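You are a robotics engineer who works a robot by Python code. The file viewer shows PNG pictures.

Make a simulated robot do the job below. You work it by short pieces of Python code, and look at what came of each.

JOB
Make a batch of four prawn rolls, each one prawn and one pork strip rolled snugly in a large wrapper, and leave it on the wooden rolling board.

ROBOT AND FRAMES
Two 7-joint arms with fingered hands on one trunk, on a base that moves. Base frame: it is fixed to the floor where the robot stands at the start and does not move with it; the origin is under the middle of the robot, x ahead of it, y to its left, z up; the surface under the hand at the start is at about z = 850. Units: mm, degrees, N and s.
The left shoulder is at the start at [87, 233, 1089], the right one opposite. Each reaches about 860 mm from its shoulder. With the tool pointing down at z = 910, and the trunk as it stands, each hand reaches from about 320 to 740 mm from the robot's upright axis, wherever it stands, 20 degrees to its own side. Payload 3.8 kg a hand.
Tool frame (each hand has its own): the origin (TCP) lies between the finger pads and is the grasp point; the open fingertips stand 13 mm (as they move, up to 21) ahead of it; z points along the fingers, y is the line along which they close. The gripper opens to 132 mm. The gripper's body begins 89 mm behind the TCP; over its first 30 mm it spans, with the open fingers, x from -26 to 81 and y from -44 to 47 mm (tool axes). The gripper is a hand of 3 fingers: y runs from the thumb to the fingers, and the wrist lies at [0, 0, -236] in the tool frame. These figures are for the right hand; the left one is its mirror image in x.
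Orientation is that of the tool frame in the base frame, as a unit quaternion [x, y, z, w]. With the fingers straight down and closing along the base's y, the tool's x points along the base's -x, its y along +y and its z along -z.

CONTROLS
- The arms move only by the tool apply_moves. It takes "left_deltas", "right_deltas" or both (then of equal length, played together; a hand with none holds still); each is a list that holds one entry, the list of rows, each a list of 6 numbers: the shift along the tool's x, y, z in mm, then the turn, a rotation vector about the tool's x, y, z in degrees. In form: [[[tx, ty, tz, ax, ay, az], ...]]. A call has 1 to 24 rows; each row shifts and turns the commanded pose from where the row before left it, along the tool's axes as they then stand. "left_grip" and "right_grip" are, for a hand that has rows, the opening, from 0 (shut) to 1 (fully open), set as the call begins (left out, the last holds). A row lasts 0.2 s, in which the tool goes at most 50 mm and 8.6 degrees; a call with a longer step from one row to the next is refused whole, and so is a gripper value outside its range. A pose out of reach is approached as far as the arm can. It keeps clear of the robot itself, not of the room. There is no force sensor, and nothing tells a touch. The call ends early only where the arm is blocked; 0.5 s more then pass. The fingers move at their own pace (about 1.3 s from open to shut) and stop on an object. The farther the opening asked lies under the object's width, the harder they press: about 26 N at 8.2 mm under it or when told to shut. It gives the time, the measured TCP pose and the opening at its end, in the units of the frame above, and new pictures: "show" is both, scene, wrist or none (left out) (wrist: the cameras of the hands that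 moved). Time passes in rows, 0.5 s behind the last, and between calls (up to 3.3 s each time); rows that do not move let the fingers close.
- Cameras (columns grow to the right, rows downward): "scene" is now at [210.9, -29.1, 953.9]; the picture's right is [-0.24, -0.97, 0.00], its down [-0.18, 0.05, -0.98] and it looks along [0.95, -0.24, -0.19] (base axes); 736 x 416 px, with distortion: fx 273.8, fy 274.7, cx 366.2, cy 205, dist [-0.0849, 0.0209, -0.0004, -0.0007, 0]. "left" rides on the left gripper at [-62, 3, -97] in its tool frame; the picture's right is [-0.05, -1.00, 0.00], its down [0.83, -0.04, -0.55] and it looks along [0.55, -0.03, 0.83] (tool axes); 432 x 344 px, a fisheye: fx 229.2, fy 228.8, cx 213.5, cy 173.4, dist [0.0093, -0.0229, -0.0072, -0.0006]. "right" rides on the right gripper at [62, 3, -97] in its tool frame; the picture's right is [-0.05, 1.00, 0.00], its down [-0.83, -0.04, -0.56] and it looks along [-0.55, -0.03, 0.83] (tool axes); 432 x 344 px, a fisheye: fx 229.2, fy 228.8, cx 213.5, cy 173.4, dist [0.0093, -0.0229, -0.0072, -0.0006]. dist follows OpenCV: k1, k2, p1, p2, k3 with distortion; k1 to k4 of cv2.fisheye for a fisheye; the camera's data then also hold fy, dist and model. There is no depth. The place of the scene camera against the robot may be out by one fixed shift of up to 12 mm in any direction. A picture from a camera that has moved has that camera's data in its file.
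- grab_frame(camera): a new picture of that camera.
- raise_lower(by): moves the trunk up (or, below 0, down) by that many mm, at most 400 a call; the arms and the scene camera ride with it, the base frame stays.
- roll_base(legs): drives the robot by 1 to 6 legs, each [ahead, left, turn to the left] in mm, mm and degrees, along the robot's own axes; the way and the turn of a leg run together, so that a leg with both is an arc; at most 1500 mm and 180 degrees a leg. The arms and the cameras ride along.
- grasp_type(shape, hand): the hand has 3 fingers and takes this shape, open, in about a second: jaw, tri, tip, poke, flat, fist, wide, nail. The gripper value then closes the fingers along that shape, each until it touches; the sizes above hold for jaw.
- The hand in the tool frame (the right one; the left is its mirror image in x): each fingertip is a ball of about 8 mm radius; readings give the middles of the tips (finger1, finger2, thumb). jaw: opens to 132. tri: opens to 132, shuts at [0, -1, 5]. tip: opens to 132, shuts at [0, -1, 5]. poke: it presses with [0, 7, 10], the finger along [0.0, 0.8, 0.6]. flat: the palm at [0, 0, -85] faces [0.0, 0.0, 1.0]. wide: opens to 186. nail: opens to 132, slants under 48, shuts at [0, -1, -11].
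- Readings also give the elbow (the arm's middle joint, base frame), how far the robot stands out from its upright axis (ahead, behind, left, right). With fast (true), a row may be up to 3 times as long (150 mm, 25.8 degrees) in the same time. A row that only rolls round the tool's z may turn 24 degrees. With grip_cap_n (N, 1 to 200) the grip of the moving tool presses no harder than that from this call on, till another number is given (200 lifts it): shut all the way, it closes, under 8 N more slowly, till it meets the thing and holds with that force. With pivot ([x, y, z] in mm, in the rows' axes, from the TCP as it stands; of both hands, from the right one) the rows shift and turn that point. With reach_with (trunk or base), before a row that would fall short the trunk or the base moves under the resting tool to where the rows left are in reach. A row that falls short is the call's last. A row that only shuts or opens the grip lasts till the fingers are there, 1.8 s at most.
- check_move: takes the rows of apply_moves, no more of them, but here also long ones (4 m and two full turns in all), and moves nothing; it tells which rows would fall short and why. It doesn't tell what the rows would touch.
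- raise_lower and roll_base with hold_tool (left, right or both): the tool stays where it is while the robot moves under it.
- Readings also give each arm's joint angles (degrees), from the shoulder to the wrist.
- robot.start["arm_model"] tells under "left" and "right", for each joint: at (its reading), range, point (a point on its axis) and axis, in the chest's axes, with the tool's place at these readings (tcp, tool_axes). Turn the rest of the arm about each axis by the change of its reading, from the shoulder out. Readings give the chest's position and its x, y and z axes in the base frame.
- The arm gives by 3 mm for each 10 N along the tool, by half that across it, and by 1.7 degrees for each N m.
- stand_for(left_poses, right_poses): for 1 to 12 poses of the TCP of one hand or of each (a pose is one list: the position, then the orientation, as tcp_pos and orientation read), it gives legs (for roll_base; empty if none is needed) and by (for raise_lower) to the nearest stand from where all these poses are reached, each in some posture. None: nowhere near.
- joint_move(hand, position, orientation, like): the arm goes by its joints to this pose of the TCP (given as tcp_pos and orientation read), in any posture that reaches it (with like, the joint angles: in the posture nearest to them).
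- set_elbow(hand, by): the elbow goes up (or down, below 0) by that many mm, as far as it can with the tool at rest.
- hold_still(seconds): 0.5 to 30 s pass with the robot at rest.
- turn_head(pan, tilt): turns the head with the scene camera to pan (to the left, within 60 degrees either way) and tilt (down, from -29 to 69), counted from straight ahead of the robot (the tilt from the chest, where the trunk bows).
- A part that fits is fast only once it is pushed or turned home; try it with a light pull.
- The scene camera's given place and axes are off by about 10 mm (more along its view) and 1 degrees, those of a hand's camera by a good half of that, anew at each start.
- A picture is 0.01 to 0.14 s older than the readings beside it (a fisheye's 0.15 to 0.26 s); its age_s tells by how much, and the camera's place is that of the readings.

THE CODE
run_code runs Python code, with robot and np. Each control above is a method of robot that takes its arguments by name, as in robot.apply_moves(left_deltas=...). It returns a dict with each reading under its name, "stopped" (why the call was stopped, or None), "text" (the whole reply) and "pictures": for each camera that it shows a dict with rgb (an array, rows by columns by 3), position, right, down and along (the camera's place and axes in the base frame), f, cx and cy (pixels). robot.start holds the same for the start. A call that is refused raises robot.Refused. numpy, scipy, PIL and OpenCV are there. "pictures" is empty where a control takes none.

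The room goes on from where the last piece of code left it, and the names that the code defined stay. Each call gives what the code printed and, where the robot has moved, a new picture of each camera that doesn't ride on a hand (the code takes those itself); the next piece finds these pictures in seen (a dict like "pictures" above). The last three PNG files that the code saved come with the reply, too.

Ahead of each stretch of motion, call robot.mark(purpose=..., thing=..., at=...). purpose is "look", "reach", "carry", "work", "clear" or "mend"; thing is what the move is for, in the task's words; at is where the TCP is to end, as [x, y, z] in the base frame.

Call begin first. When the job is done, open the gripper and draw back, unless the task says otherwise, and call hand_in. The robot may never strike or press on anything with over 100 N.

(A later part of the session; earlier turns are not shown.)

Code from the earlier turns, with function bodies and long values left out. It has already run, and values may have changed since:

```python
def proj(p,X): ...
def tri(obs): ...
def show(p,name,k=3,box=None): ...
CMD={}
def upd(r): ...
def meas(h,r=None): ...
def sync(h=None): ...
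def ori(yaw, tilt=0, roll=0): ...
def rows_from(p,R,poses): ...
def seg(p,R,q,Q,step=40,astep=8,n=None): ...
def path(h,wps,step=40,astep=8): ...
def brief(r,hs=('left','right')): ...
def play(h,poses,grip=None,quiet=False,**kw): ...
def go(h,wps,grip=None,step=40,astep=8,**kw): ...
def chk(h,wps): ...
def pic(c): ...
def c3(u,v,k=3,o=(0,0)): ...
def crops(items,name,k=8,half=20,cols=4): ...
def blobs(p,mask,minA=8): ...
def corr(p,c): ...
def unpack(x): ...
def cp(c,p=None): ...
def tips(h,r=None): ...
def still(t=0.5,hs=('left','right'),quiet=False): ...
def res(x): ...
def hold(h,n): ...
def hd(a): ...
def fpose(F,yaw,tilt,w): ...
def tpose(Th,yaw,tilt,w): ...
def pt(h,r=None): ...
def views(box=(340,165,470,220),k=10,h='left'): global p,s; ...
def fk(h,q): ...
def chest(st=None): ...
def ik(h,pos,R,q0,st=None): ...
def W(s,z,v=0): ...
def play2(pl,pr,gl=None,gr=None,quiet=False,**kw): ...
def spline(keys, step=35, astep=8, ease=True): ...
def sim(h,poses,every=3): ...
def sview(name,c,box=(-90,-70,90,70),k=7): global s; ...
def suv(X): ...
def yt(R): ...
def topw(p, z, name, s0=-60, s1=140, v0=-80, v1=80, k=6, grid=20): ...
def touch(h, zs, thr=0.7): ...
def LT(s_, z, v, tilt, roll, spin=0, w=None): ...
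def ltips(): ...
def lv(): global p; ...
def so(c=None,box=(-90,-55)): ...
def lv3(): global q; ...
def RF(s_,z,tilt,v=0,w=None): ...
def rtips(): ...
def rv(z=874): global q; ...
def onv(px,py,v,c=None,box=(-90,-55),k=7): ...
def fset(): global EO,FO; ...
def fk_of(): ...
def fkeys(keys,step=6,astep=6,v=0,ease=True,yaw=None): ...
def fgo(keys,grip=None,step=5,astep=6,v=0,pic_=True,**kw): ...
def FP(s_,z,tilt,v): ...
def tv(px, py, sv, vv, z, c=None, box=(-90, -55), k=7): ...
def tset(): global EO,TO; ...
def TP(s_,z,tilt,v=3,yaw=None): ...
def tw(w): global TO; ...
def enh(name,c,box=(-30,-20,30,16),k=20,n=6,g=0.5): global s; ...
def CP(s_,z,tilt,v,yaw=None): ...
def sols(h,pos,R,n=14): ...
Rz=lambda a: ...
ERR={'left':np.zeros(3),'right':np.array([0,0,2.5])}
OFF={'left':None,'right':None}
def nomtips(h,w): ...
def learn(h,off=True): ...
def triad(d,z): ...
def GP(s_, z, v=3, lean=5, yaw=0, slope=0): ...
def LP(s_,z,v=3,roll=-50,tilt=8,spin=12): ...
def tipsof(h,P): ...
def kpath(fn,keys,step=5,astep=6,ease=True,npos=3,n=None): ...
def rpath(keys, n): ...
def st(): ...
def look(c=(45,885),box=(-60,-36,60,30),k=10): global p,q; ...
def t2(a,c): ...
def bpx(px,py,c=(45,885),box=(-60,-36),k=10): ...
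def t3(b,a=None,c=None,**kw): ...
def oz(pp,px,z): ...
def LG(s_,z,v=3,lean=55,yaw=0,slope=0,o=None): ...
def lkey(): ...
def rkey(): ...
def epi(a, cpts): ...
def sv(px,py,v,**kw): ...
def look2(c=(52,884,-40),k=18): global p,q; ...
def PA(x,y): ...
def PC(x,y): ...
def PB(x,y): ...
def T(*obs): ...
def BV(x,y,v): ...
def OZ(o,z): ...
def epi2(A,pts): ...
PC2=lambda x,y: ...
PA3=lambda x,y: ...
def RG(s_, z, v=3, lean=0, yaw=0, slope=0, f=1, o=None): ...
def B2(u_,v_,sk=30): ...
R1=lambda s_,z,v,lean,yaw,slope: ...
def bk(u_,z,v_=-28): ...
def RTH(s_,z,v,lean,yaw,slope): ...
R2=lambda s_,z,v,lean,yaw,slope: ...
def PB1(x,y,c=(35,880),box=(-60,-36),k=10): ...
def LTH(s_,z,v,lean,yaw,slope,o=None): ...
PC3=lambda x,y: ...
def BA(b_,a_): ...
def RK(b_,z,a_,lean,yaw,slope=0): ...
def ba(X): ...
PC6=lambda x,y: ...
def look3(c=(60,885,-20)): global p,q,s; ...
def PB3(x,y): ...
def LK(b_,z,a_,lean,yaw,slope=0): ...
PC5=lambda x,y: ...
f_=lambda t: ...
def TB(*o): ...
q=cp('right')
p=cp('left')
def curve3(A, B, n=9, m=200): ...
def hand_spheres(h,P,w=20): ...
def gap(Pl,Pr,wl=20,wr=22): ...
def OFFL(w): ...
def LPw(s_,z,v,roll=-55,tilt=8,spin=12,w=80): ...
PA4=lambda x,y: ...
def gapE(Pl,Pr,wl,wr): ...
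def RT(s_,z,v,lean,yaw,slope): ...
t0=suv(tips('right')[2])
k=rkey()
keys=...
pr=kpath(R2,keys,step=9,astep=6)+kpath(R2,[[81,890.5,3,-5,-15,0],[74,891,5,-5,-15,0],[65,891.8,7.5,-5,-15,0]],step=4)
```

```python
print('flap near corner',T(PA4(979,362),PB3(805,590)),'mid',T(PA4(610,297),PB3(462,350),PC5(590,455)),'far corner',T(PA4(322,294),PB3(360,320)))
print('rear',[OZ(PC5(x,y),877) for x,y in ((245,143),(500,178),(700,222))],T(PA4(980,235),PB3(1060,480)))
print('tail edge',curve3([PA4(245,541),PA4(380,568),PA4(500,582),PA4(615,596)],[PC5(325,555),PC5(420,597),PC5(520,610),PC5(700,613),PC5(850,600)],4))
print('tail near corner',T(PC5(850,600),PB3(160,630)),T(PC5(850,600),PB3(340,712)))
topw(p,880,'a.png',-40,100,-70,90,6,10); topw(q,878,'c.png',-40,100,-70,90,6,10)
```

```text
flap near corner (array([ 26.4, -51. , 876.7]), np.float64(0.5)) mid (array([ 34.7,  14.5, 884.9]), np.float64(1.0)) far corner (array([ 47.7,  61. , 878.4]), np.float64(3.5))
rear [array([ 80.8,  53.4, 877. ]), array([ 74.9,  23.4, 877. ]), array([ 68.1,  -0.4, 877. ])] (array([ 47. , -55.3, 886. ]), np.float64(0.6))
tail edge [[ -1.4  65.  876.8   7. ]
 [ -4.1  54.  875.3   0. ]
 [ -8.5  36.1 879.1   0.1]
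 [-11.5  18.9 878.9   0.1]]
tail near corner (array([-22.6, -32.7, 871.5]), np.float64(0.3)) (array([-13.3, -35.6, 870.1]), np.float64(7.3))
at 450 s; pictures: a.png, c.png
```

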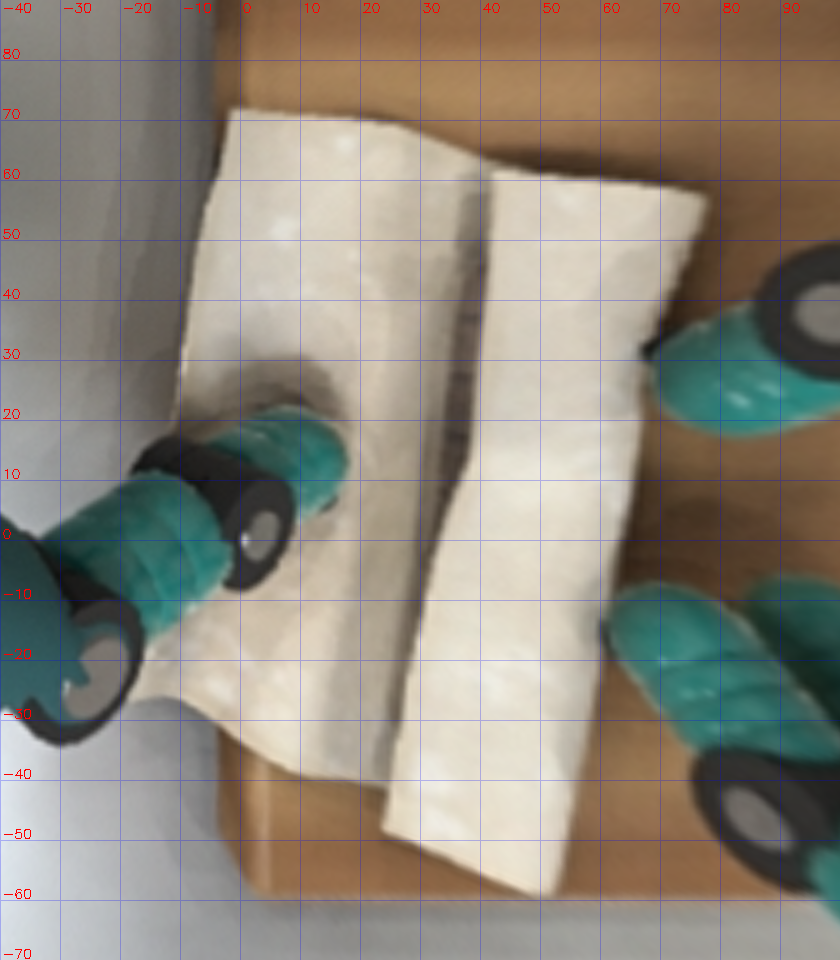

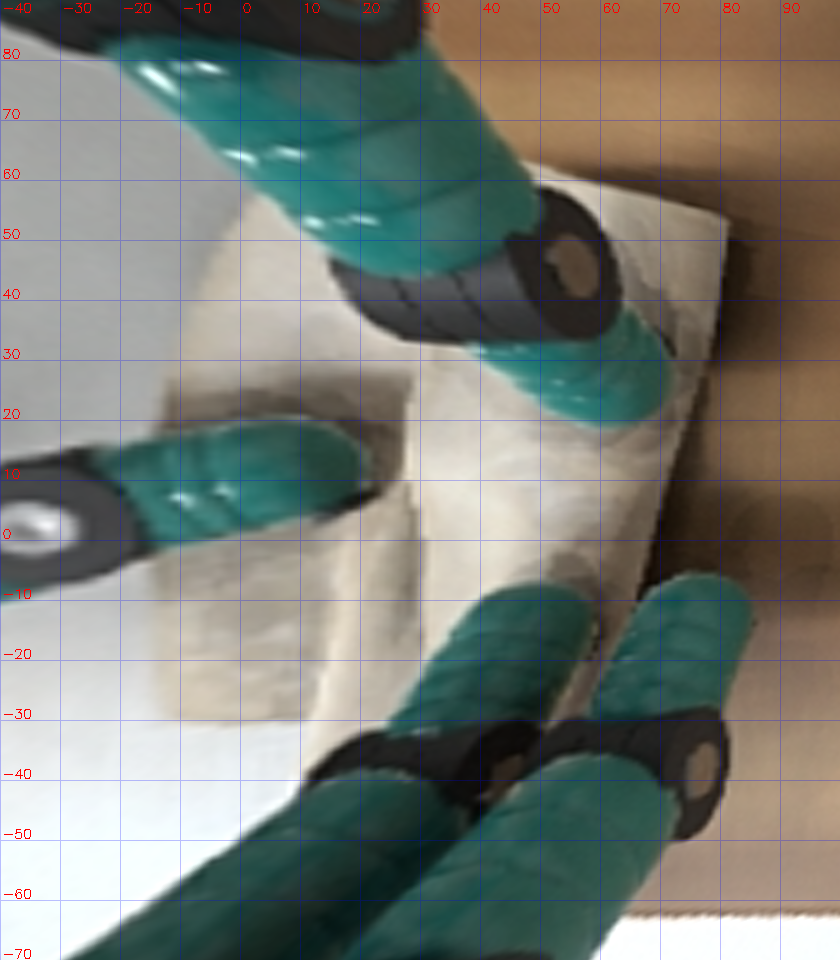

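```python
def LPk(s_,z,v,roll): return LP(s_,z,v,roll)
k1=[[9.5,877.2,12,-58],[7,886,12,-57],[-8,896,12,-55],[-27,890,12,-52],[-33,874,12,-50],[-27,863,11,-50],[-16,861.5,10,-50],[-9,862,9,-50]]
k2=[[-9,862,9,-50],[-8,870,9,-50],[-6,878,8.5,-51],[0,888,7,-53],[10,898,5,-56],[24,906,2,-58]]
pl=kpath(LPk,k1,step=9)+kpath(LPk,k2,step=6)
print(len(pl),[gapE(P,CMD['right'],80,22)[0] for P in pl[-4:]], min(min(c[2]-r for c,r in hand_spheres('left',(P[0]-ERR['left'],P[1]),80)) for P in pl))
r=chk('left',[pl[-1],LP(40,908,-2,-60),LP(58,893,-5,-62)])
robot.mark(purpose='work',thing='wrapper of roll 1',at=pl[-1][0].round().tolist())
r=play('left',pl); st(); look3((40,890,0)); show(q,'c.png',5,(90,120,330,290)); show(p,'a.png',4,(130,50,400,250))
```

```text
23 [np.float64(32.2), np.float64(27.9), np.float64(23.6), np.float64(21.5)] 851.8694346187085
every row is in reach
left fingertips at the last pose, as now bent (base frame): [[632.0, -352.0, 926.0], [639.0, -341.0, 906.0], [542.0, -332.0, 892.0]]
t=454.7 stopped=None
 left: [ 599.3 -305.8  920.8] cmd-meas [ 4.3  1.6 -0.3] dR 0.2 w=80.4 J=[107.9, 22.1, -68.7, 70.9, 102.5, -36.6, 47.0] elb=[493.4, 180.1, 1038.6]
L [[33.2, 91.8, 940.0], [19.7, 97.1, 920.2], [26.2, -0.2, 906.4]] w 80.4 d [ 4.3  1.6 -0.3] elb [493.4, 180.1, 1038.6]
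R [[84.1, -12.7, 889.4], [60.2, -13.8, 892.3], [70.7, 26.2, 892.2]] w 22.3 d [ 2.5 -1.1 -1.1] elb [292.1, -504.7, 1187.8]
at 455 s; pictures: scene, b.png, c.png, a.png
```

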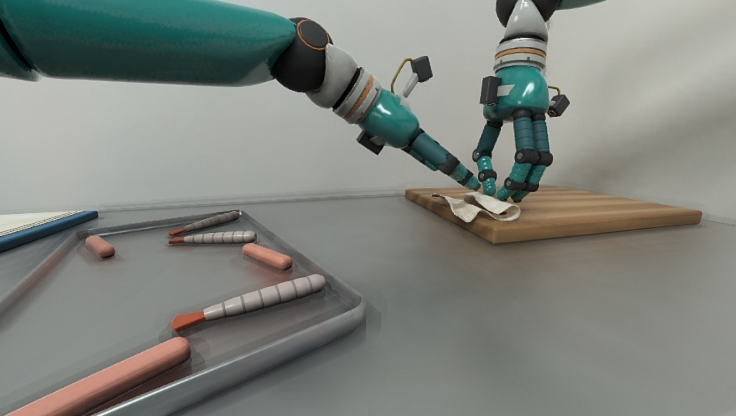

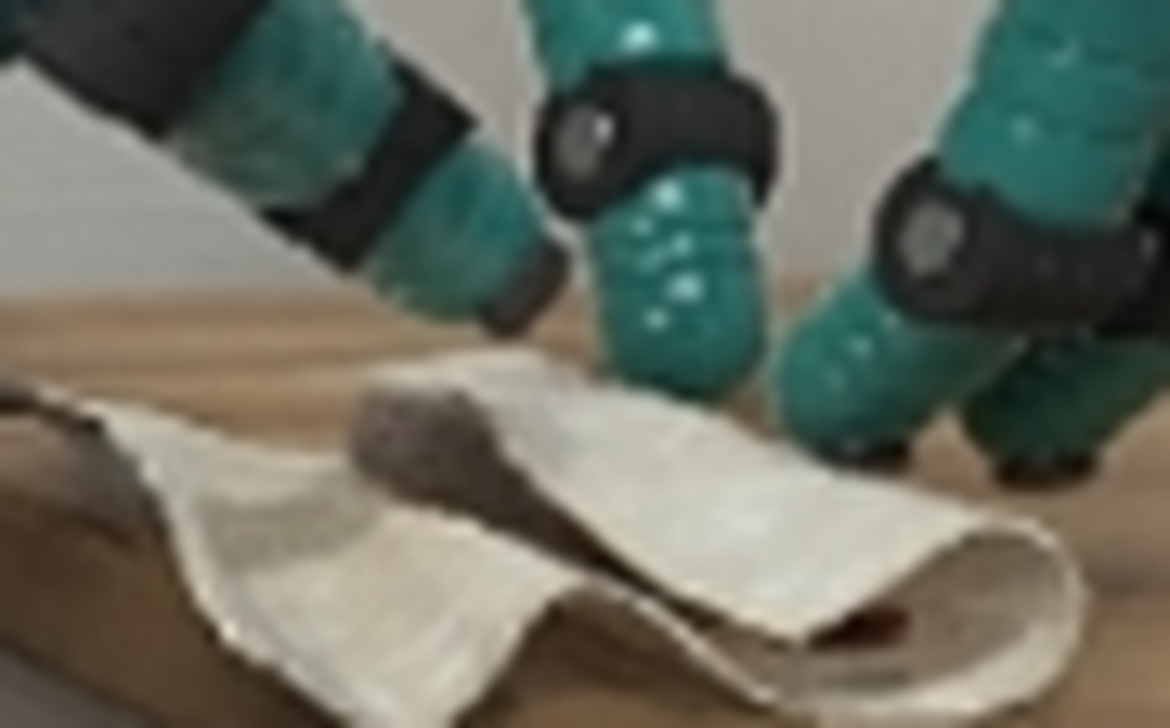

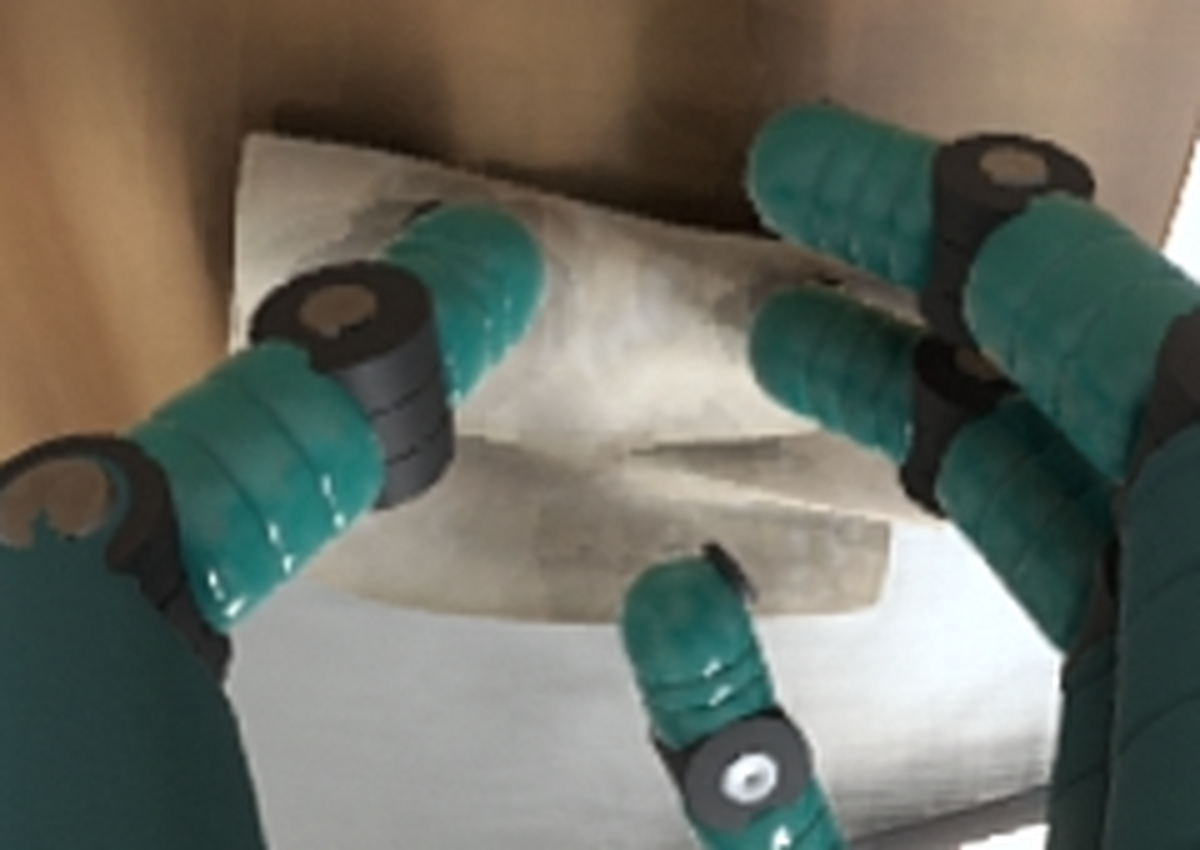

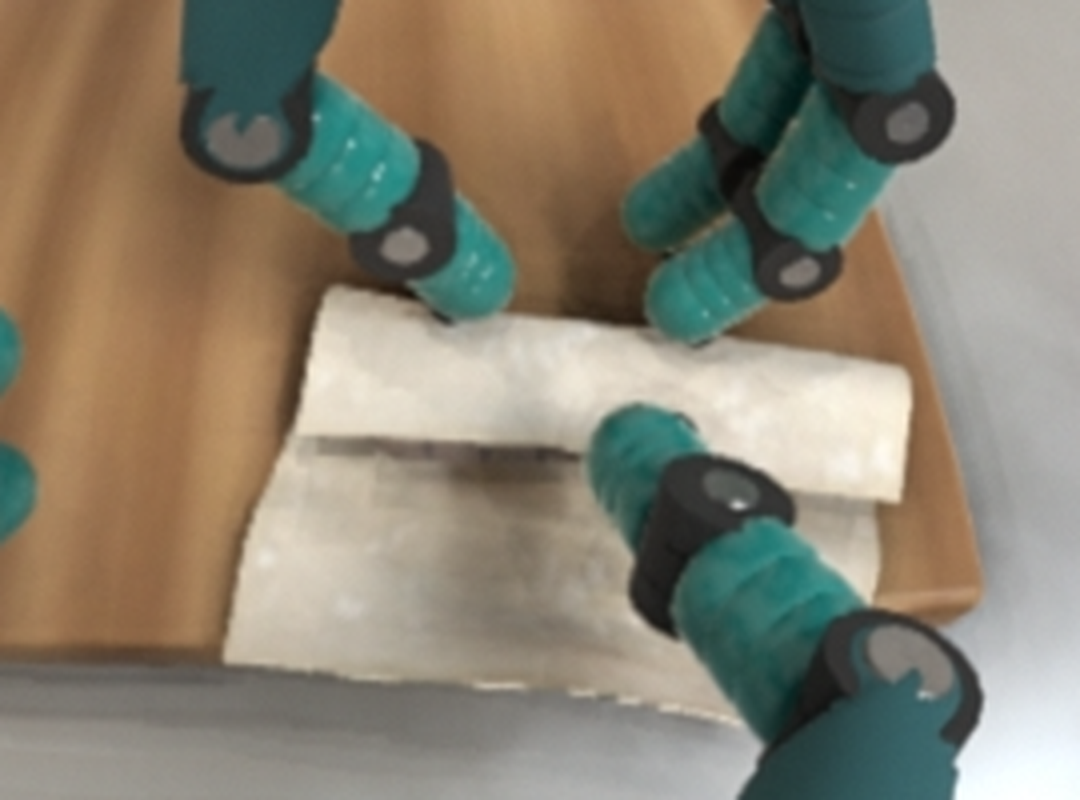

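```python
learn('left')
k1=[[26,906.4,0,-58],[5,904,0,-56],[-22,896,0,-53],[-36,880,0,-50],[-32,864,-1,-50],[-20,861.5,-2,-50],[-9,862.5,-3,-50]]
k2=[[-9,862.5,-3,-50],[-7,870,-3.5,-50],[-3,878,-4,-51],[4,885,-6,-53]]
pl=kpath(LPk,k1,step=12)+kpath(LPk,k2,step=5)
print(len(pl))
robot.mark(purpose='mend',thing='wrapper of roll 1',at=pl[-1][0].round().tolist())
r=play('left',pl); st(); look3((30,890,0)); show(q,'c.png',5,(90,120,330,290)); show(p,'a.png',4,(130,50,400,250))
```

```text
18
t=458.8 stopped=None
 left: [ 600.8 -283.8  896.1] cmd-meas [0.5 1.1 3.1] dR 0.2 w=80.3 J=[108.4, 24.3, -72.0, 72.7, 102.1, -38.4, 48.1] elb=[494.4, 188.0, 1043.4]
L [[13.0, 89.7, 914.2], [-2.1, 95.0, 895.7], [4.0, -2.2, 880.7]] w 80.3 d [0.5 1.1 3.1] elb [494.4, 188.0, 1043.4]
R [[84.3, -12.7, 889.5], [60.4, -13.9, 892.4], [70.8, 26.1, 892.3]] w 21.9 d [ 2.6 -1.  -1.2] elb [292.3, -504.6, 1191.9]
at 459 s; pictures: scene, b.png, c.png, a.png
```

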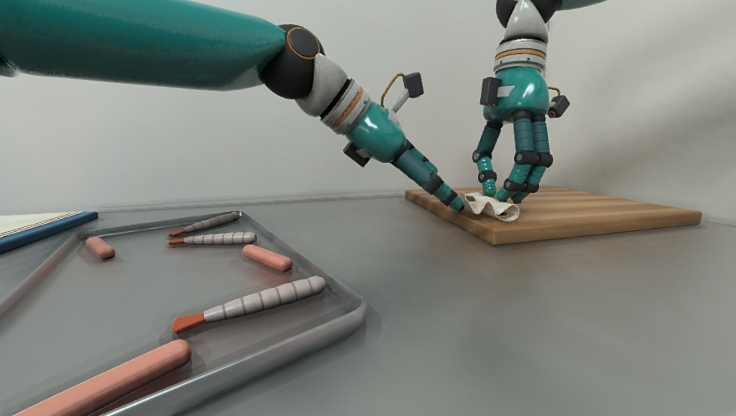

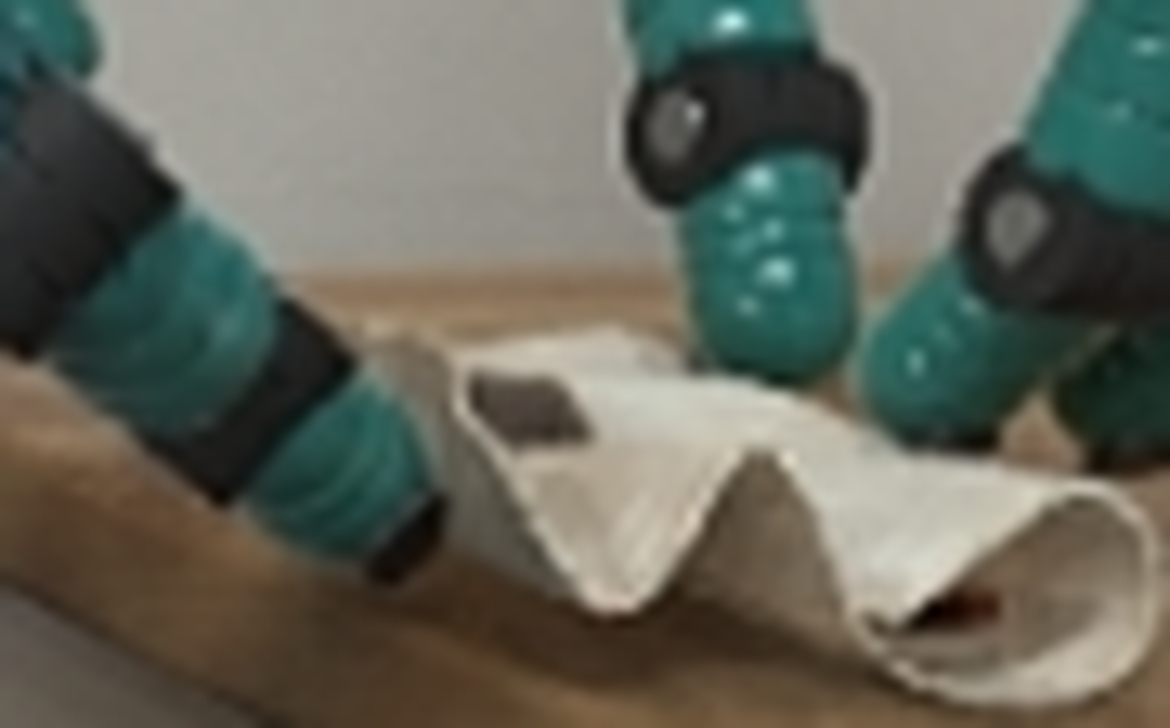

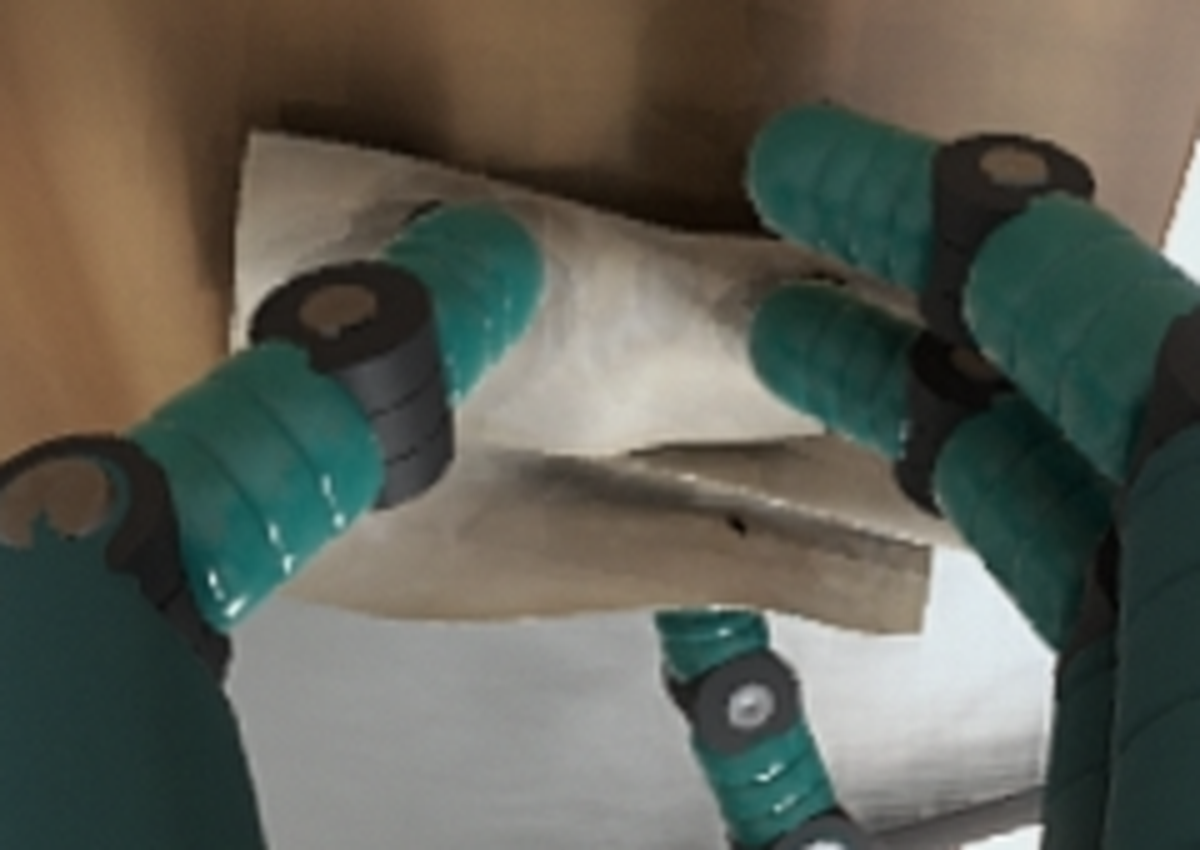

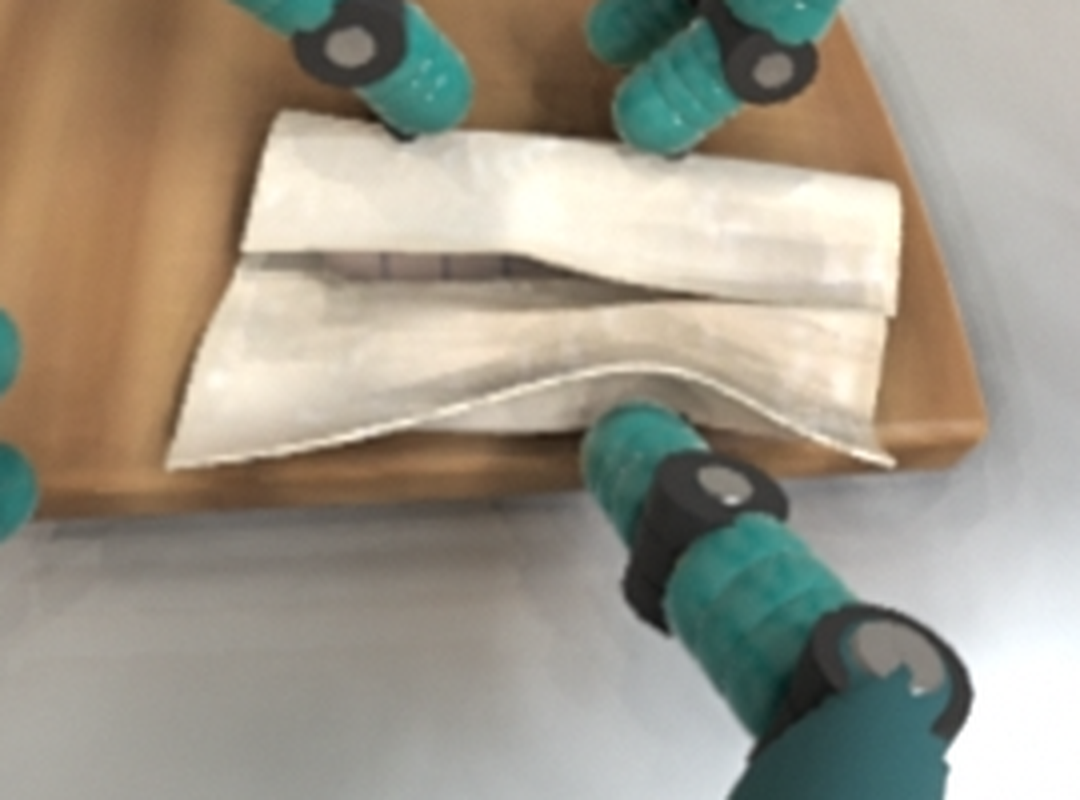

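```python
learn('left',off=False); learn('right',off=False)
pl=kpath(LPk,[[4,880.7,-2.2,-53],[-12,879,-1,-52],[-40,886,0,-53],[-85,905,0,-58]],step=14)
def PP(s_,z,v,lean,yaw=-14):
    # right pinch, thumb toward +s; lean>0: wrist toward +s. point = middle between the pads
    R=ori(80.5+yaw,lean); return (W(s_,z,v)+ERR['right']-R.apply([0,-0.5,4.5]),R)
k=rkey(); P1=R2(k[0]+1,k[1]+9,k[2],k[3],k[4],0)
pr=[R2(k[0],k[1]+3,k[2],k[3],k[4],0),P1]
c0=CMD['right']; CMD['right']=P1; pr+=path('right',[PP(50,935,0,-5)],30,8.3); CMD['right']=c0
print(len(pl),len(pr),suv(PP(0,0,0,30)[0]-236*PP(0,0,0,30)[1].apply([0,0,1])))
r=chk('right',[P1,pr[-1],PP(-8,878,-3,-30),PP(32,916,-8,0),PP(66,897,-12,28)])
pl=[CMD['left']]*1+pl
robot.mark(purpose='mend',thing='wrapper of roll 1',at=pr[-1][0].round().tolist())
r=play2(pl,pr); 
r=upd(robot.grasp_type(shape='tip',hand='right')); st(); look3((25,885,0)); show(q,'c.png',3); show(p,'a.png',4,(130,20,400,220))
```

```text
8 15 [116.8 -26.2 207.3]
right hand would fall short: row 3 (row 3: the arm would meet the other arm; short by 6.0 mm and 2.0 degrees; another posture of the arm reaches the last pose; with reach_with the robot looks for a place from which the rows are in reach)
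right fingertips at the last pose, as now bent (base frame): [[531.0, -318.0, 905.0], [553.0, -327.0, 905.0], [529.0, -355.0, 888.0]]
t=463.3 stopped=None
 left: [ 616.1 -193.6  922.4] cmd-meas [ 2.2 -1.5  0.1] dR 0.3 w=80.3 J=[101.3, 39.2, -65.7, 85.5, 107.7, -39.0, 41.4] elb=[491.6, 278.8, 1032.8]
 right: [ 550.3 -324.4  938.9] cmd-meas [ 1.  -0.8 -0.7] dR 0.2 w=22.2 J=[143.2, 80.5, -113.8, 103.6, 111.0, -81.9, -26.2] elb=[314.1, -474.2, 1227.5]
L [[-80.3, 90.0, 941.6], [-93.8, 95.4, 921.8], [-86.4, -1.8, 907.3]] w 80.3 d [ 2.  -1.7  0.1] elb [492.1, 278.3, 1033.9]
R [[-22.7, 7.2, 926.5], [-18.4, 30.9, 926.7], [119.2, -15.4, 940.1]] w 124.7 d [ 1.  -0.7 -0.4] elb [314.1, -474.2, 1227.5]
at 464 s; pictures: scene, b.png, c.png, a.png
```

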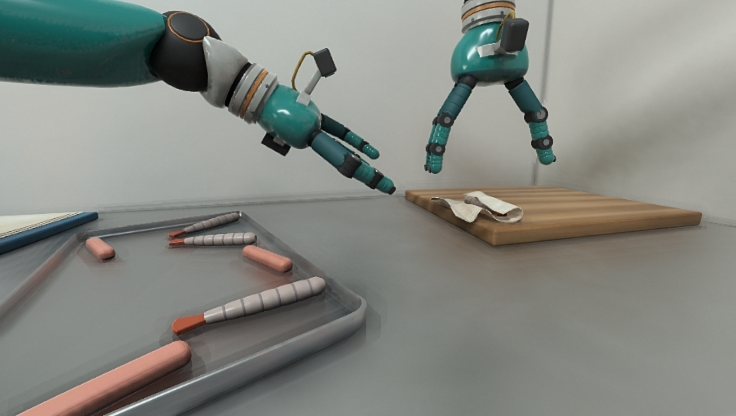

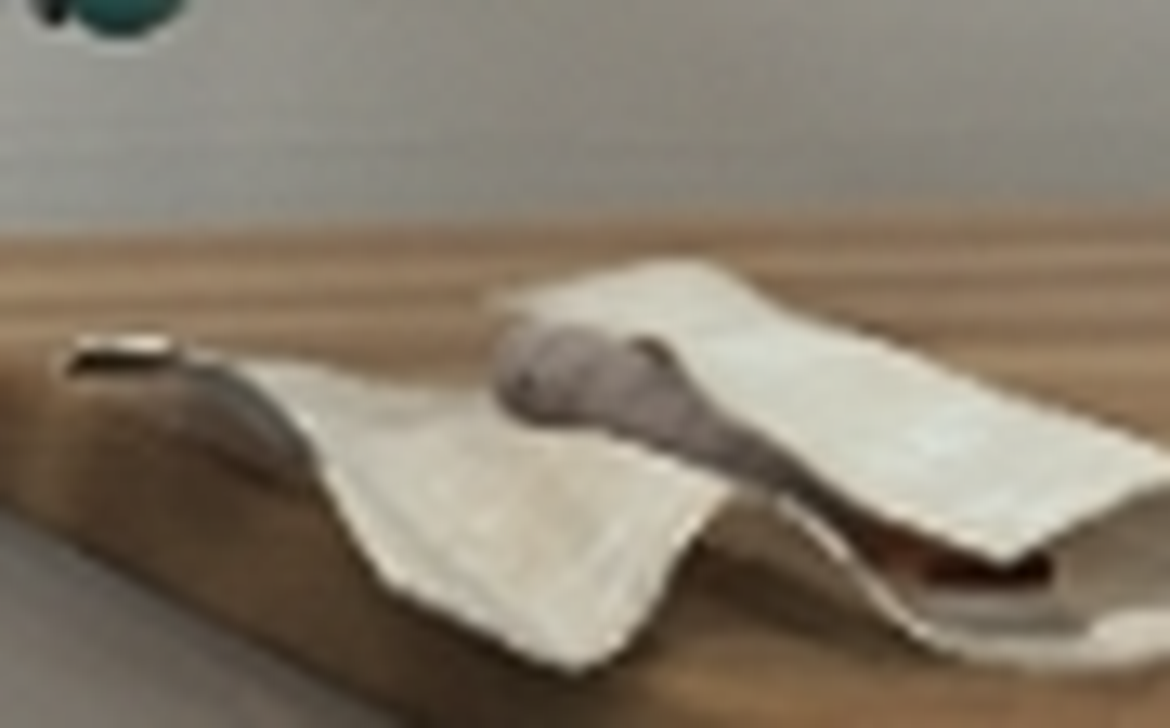

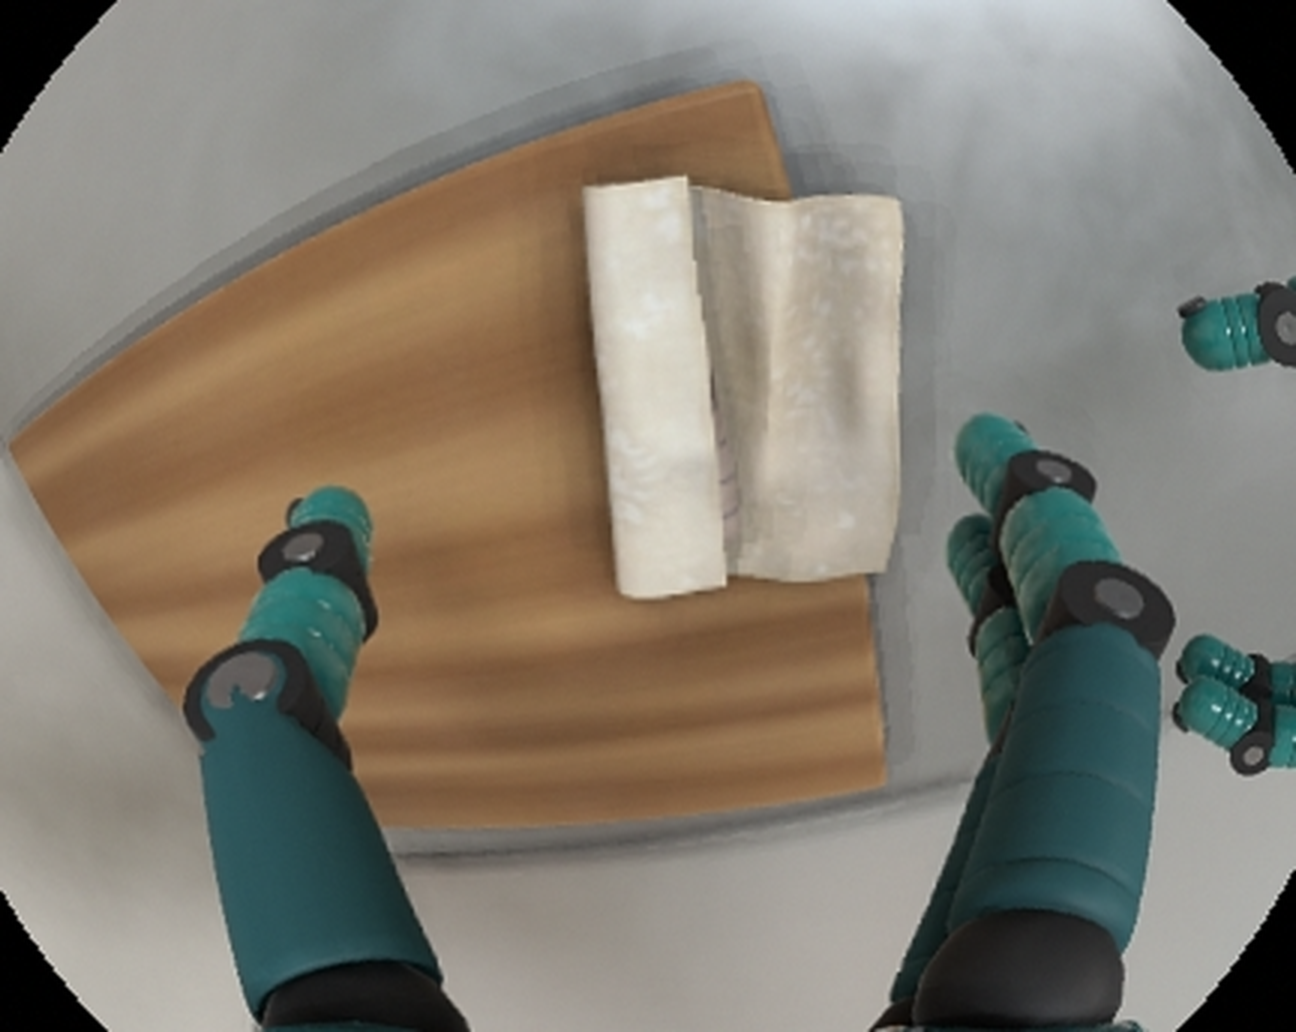

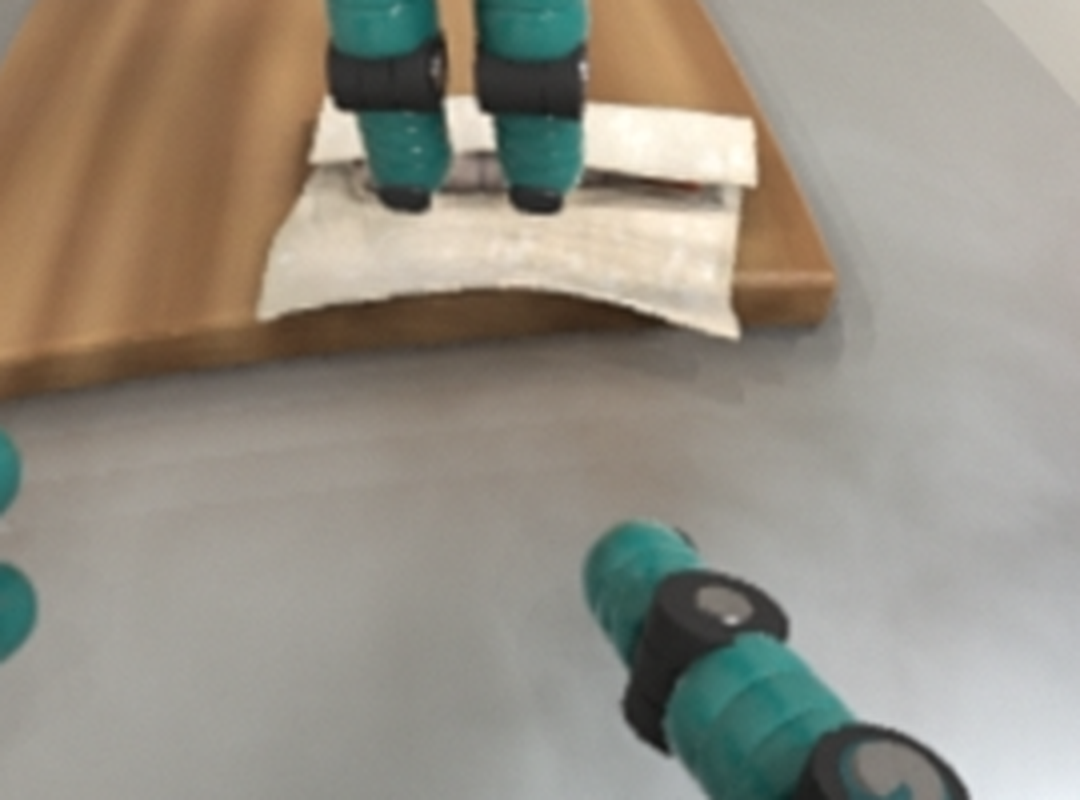

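```python
PA4=lambda x,y:(p,130+(x+.5)/4-.5,20+(y+.5)/4-.5)
E=curve3([PA4(740,338),PA4(650,312),PA4(560,291),PA4(490,286),PA4(400,294),PA4(330,305),PA4(258,320)],[PC3(899,198),PC3(903,240),PC3(901,350),PC3(901,450),PC3(896,520),PC3(885,572)],9); print(E)
print('flap',T(PA4(757,186),PC3(688,177),PB3(1003,560)),T(PA4(309,163),PC3(727,585)))
print('rear',T(PA4(752,119),PC3(590,187)),T(PA4(328,96),PC3(625,597)))
print('crest',T(PC3(775,202),PB3(735,487)),'valley',T(PC3(850,196),PB3(580,670)))
topw(q,877,'c.png',-40,100,-70,90,6,10)
```

```text
[[-15.3 -35.9 875.3   0.9]
 [-12.9 -23.3 878.3   0. ]
 [ -9.9 -10.4 880.6   0.1]
 [ -7.2   2.4 883.1   0. ]
 [ -5.3  15.5 883.9   0. ]
 [ -4.   28.9 883.    0.1]
 [ -2.4  42.6 881.    0.1]
 [ -0.5  57.1 877.9   0.1]
 [  2.   72.5 873.4   0.1]]
flap (array([ 31.9, -51.6, 879.6]), np.float64(1.2)) (array([ 49.8,  60.7, 882.4]), np.float64(0.3))
rear (array([ 52.6, -55.7, 886.7]), np.float64(0.9)) (array([ 79.5,  56.5, 884.4]), np.float64(0.7))
crest (array([ 14.2, -40.2, 883.6]), np.float64(1.0)) valley (array([ -2.2, -38.2, 869. ]), np.float64(2.5))
at 464 s; pictures: c.png
```

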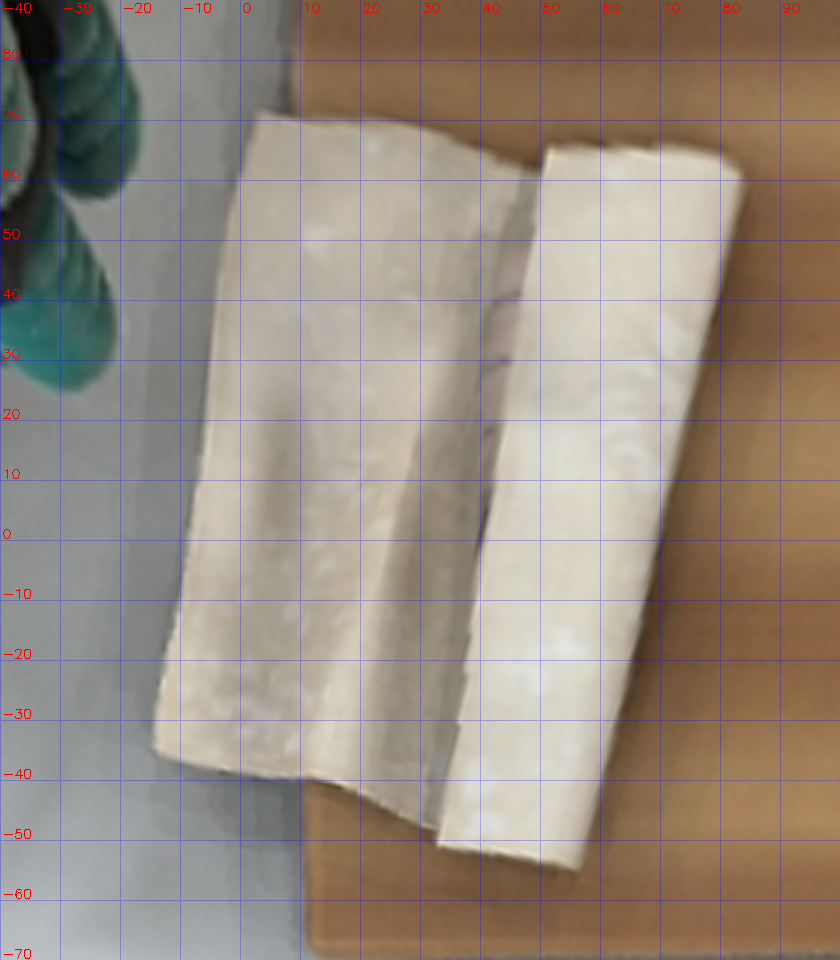

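```python
learn('right',off=False)
wps=[PP(10,925,4,-20,-10),PP(-13,899,6,-30,-10)]
print([gapE(CMD['left'],P,80,20) for P in wps+[PP(-2,879,5,-30,-10)]])
r=chk('right',wps+[PP(-2,879,5,-30,-10),PP(20,914,0,-12,-12),PP(66,899,-9,30,-13)])
robot.mark(purpose='reach',thing='wrapper of roll 1',at=PP(-2,879,5,-30,-10)[0].round().tolist())
r=play('right',path('right',wps,12,5),grip=17/132); st(); learn('right'); print(OFF['right'])
look3((15,885,0)); show(q,'c.png',5,(90,120,330,290)); show(p,'a.png',4,(130,20,400,220))
```

```text
[(np.float64(1.7), 21, 23), (np.float64(-19.7), 21, 19), (np.float64(-15.2), 21, 19)]
every row is in reach
right fingertips at the last pose, as now bent (base frame): [[550.0, -275.0, 935.0], [572.0, -284.0, 936.0], [513.0, -397.0, 863.0]]
t=466.1 stopped=None
 right: [ 565.5 -260.6  902.9] cmd-meas [ 1.  -1.5 -0.6] dR 0.2 w=28.8 J=[140.7, 52.2, -117.8, 93.3, 109.5, -92.3, -17.0] elb=[414.3, -350.2, 1227.5]
L [[-80.6, 89.0, 940.0], [-94.0, 94.4, 920.2], [-86.8, -3.7, 905.3]] w 80.4 d [ 2.9 -2.2  1.8] elb [494.1, 281.6, 1035.1]
R [[-29.9, -3.4, 888.9], [-27.2, 20.9, 889.2], [10.2, 1.5, 912.7]] w 28.8 d [ 1.  -1.5 -0.6] elb [414.3, -350.2, 1227.5]
[[ 11.9  17.1   6.3]
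 [-12.5  18.2   5.3]
 [  0.2 -28.3   5. ]]
at 466 s; pictures: scene, b.png, c.png, a.png
```

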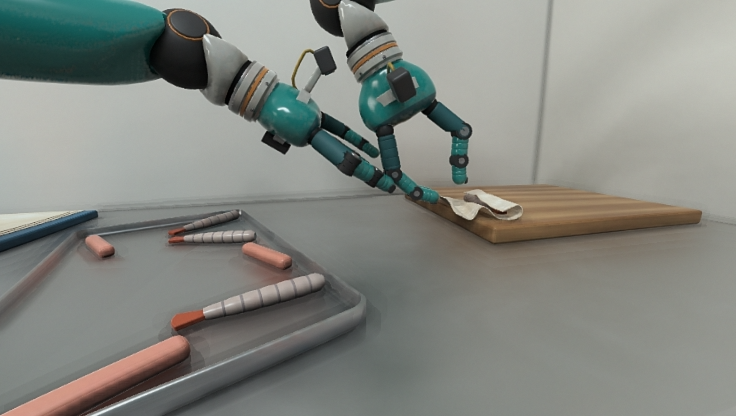

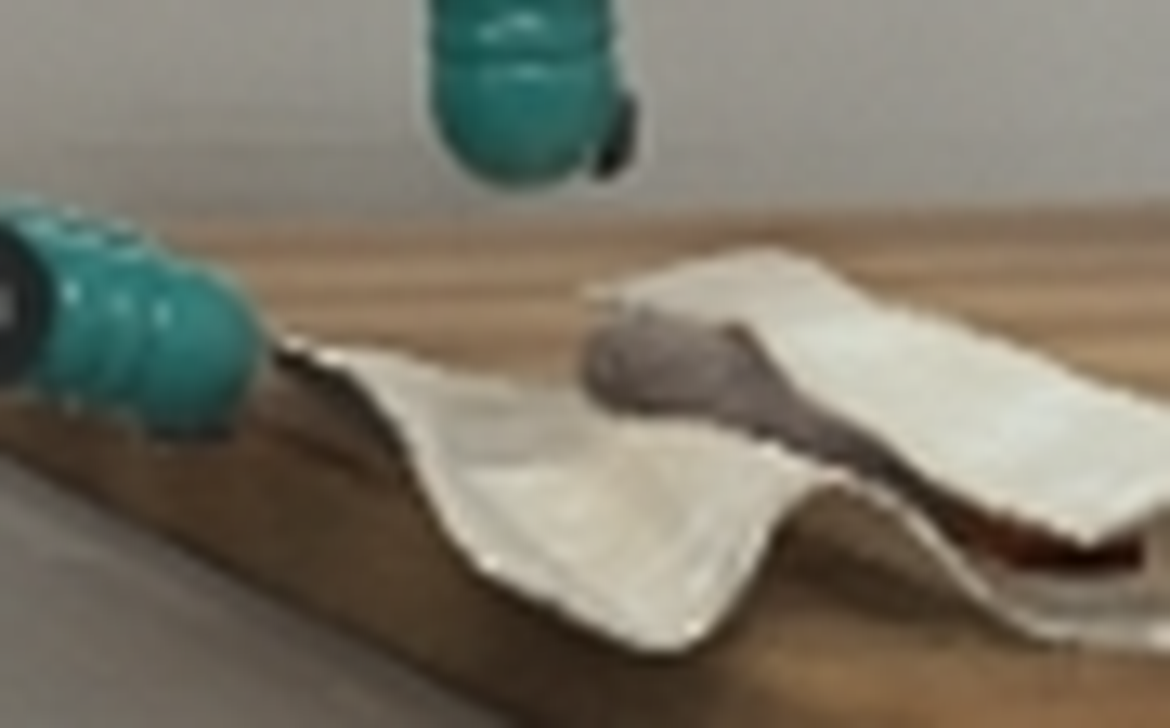

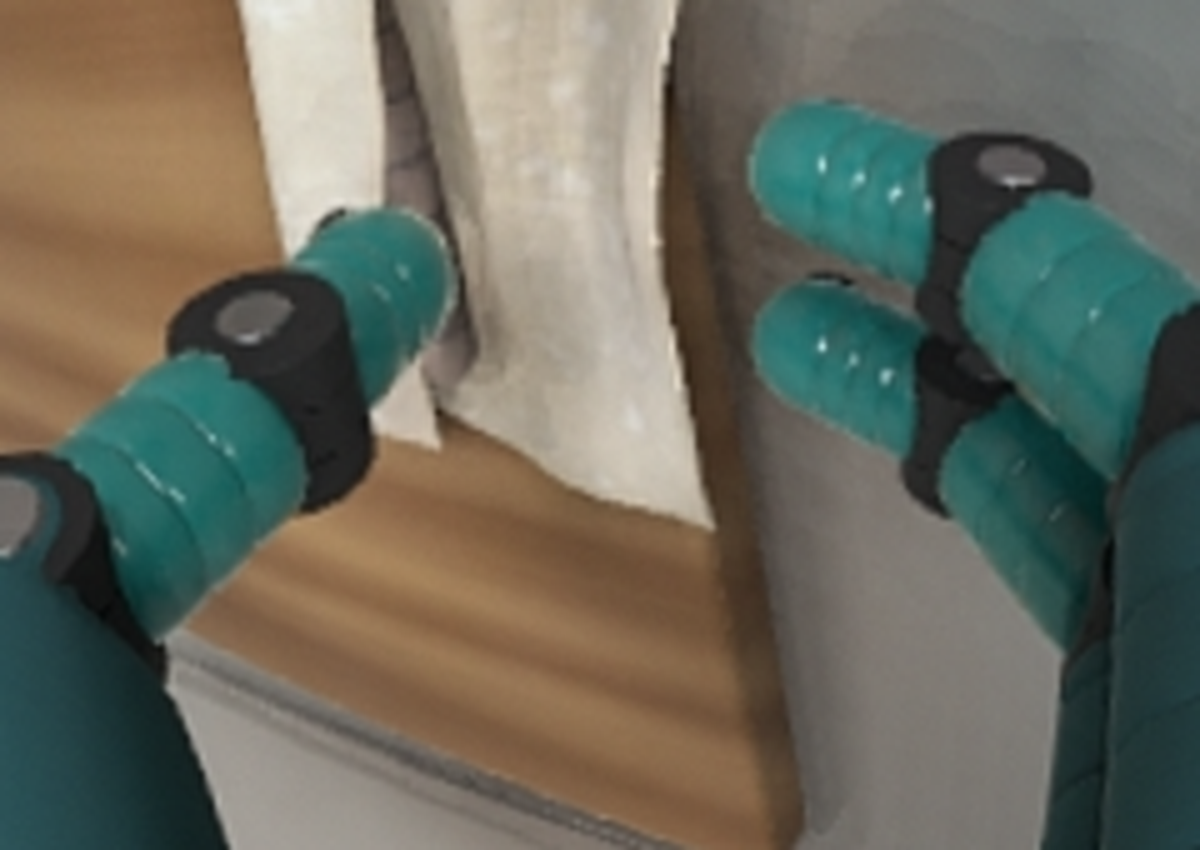

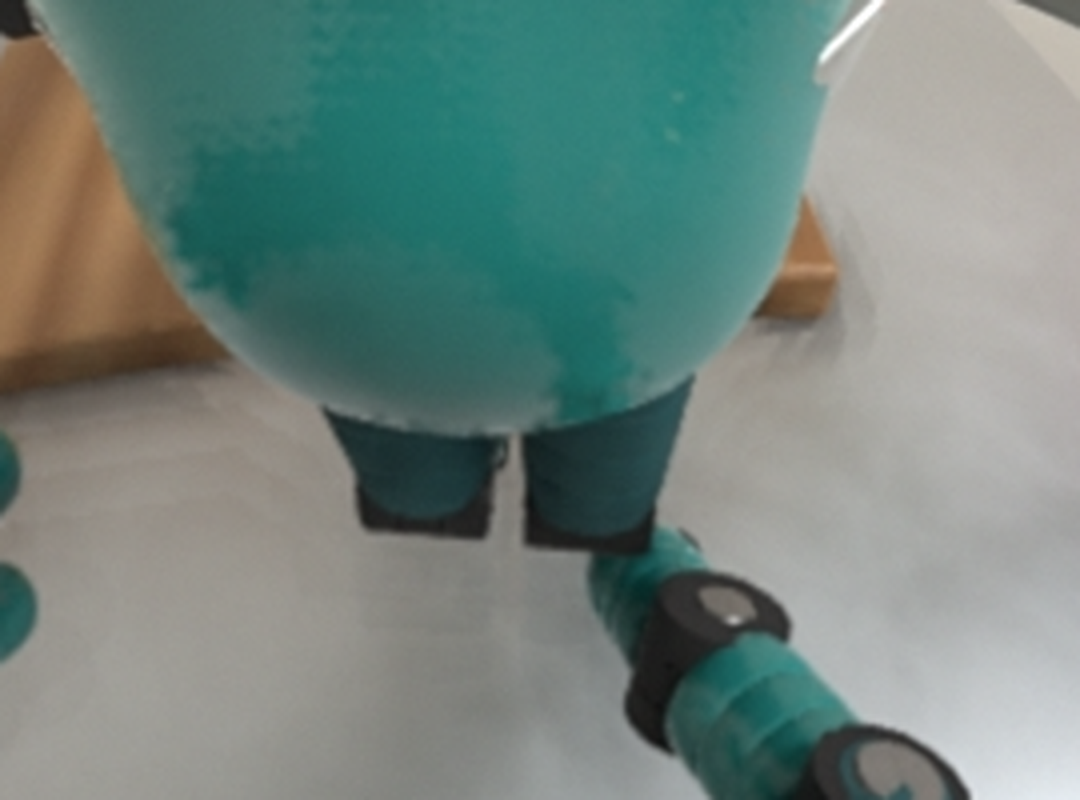

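```python
def hand_spheres(h,P,w=20):
    m=1 if h=='right' else -1; y=w/2+9; L=[]
    for x,sg in ((12,1),(-12,1),(0,-1)):
        L+=[([x,sg*y,5],8.5),([x,sg*(y+9),-6],9),([x,sg*(y+17),-16],11),([x,sg*(y+22),-30],10),([x,sg*(y+22),-45],12),([x,sg*30,-75],12)]
    L+=[([0,0,-115],42),([0,0,-165],34),([0,0,-236],42),([70*m,3,-105],18),([45*m,3,-125],10),([-50*m,0,-115],16)]
    return [(P[0]+P[1].apply(c),r) for c,r in L]
print(gapE(CMD['left'],CMD['right'],80,20))
r=play('right',path('right',[PP(-8,890,5.5,-30,-10),PP(-2.5,879,5,-30,-10)],6,5)); st()
look3((15,885,0)); show(q,'c.png',5,(90,120,330,290))
```

```text
(np.float64(-8.7), 21, 19)
t=467.1 stopped=None
 right: [ 563.7 -264.2  899.5] cmd-meas [  0.1  -8.8 -17.5] dR 0.4 w=15.9 J=[140.4, 52.4, -117.9, 93.9, 109.1, -91.9, -16.7] elb=[415.4, -351.4, 1226.4]
L [[-80.4, 90.5, 940.1], [-93.9, 95.8, 920.4], [-87.4, -1.1, 906.2]] w 80.0 d [ 1.5 -1.8  1.5] elb [490.8, 281.4, 1028.4]
R [[-25.4, -4.6, 887.5], [-21.9, 19.4, 887.5], [4.3, 1.6, 904.9]] w 15.9 d [  0.1  -8.8 -17.5] elb [415.4, -351.4, 1226.4]
at 467 s; pictures: scene, b.png, a.png, c.png
```

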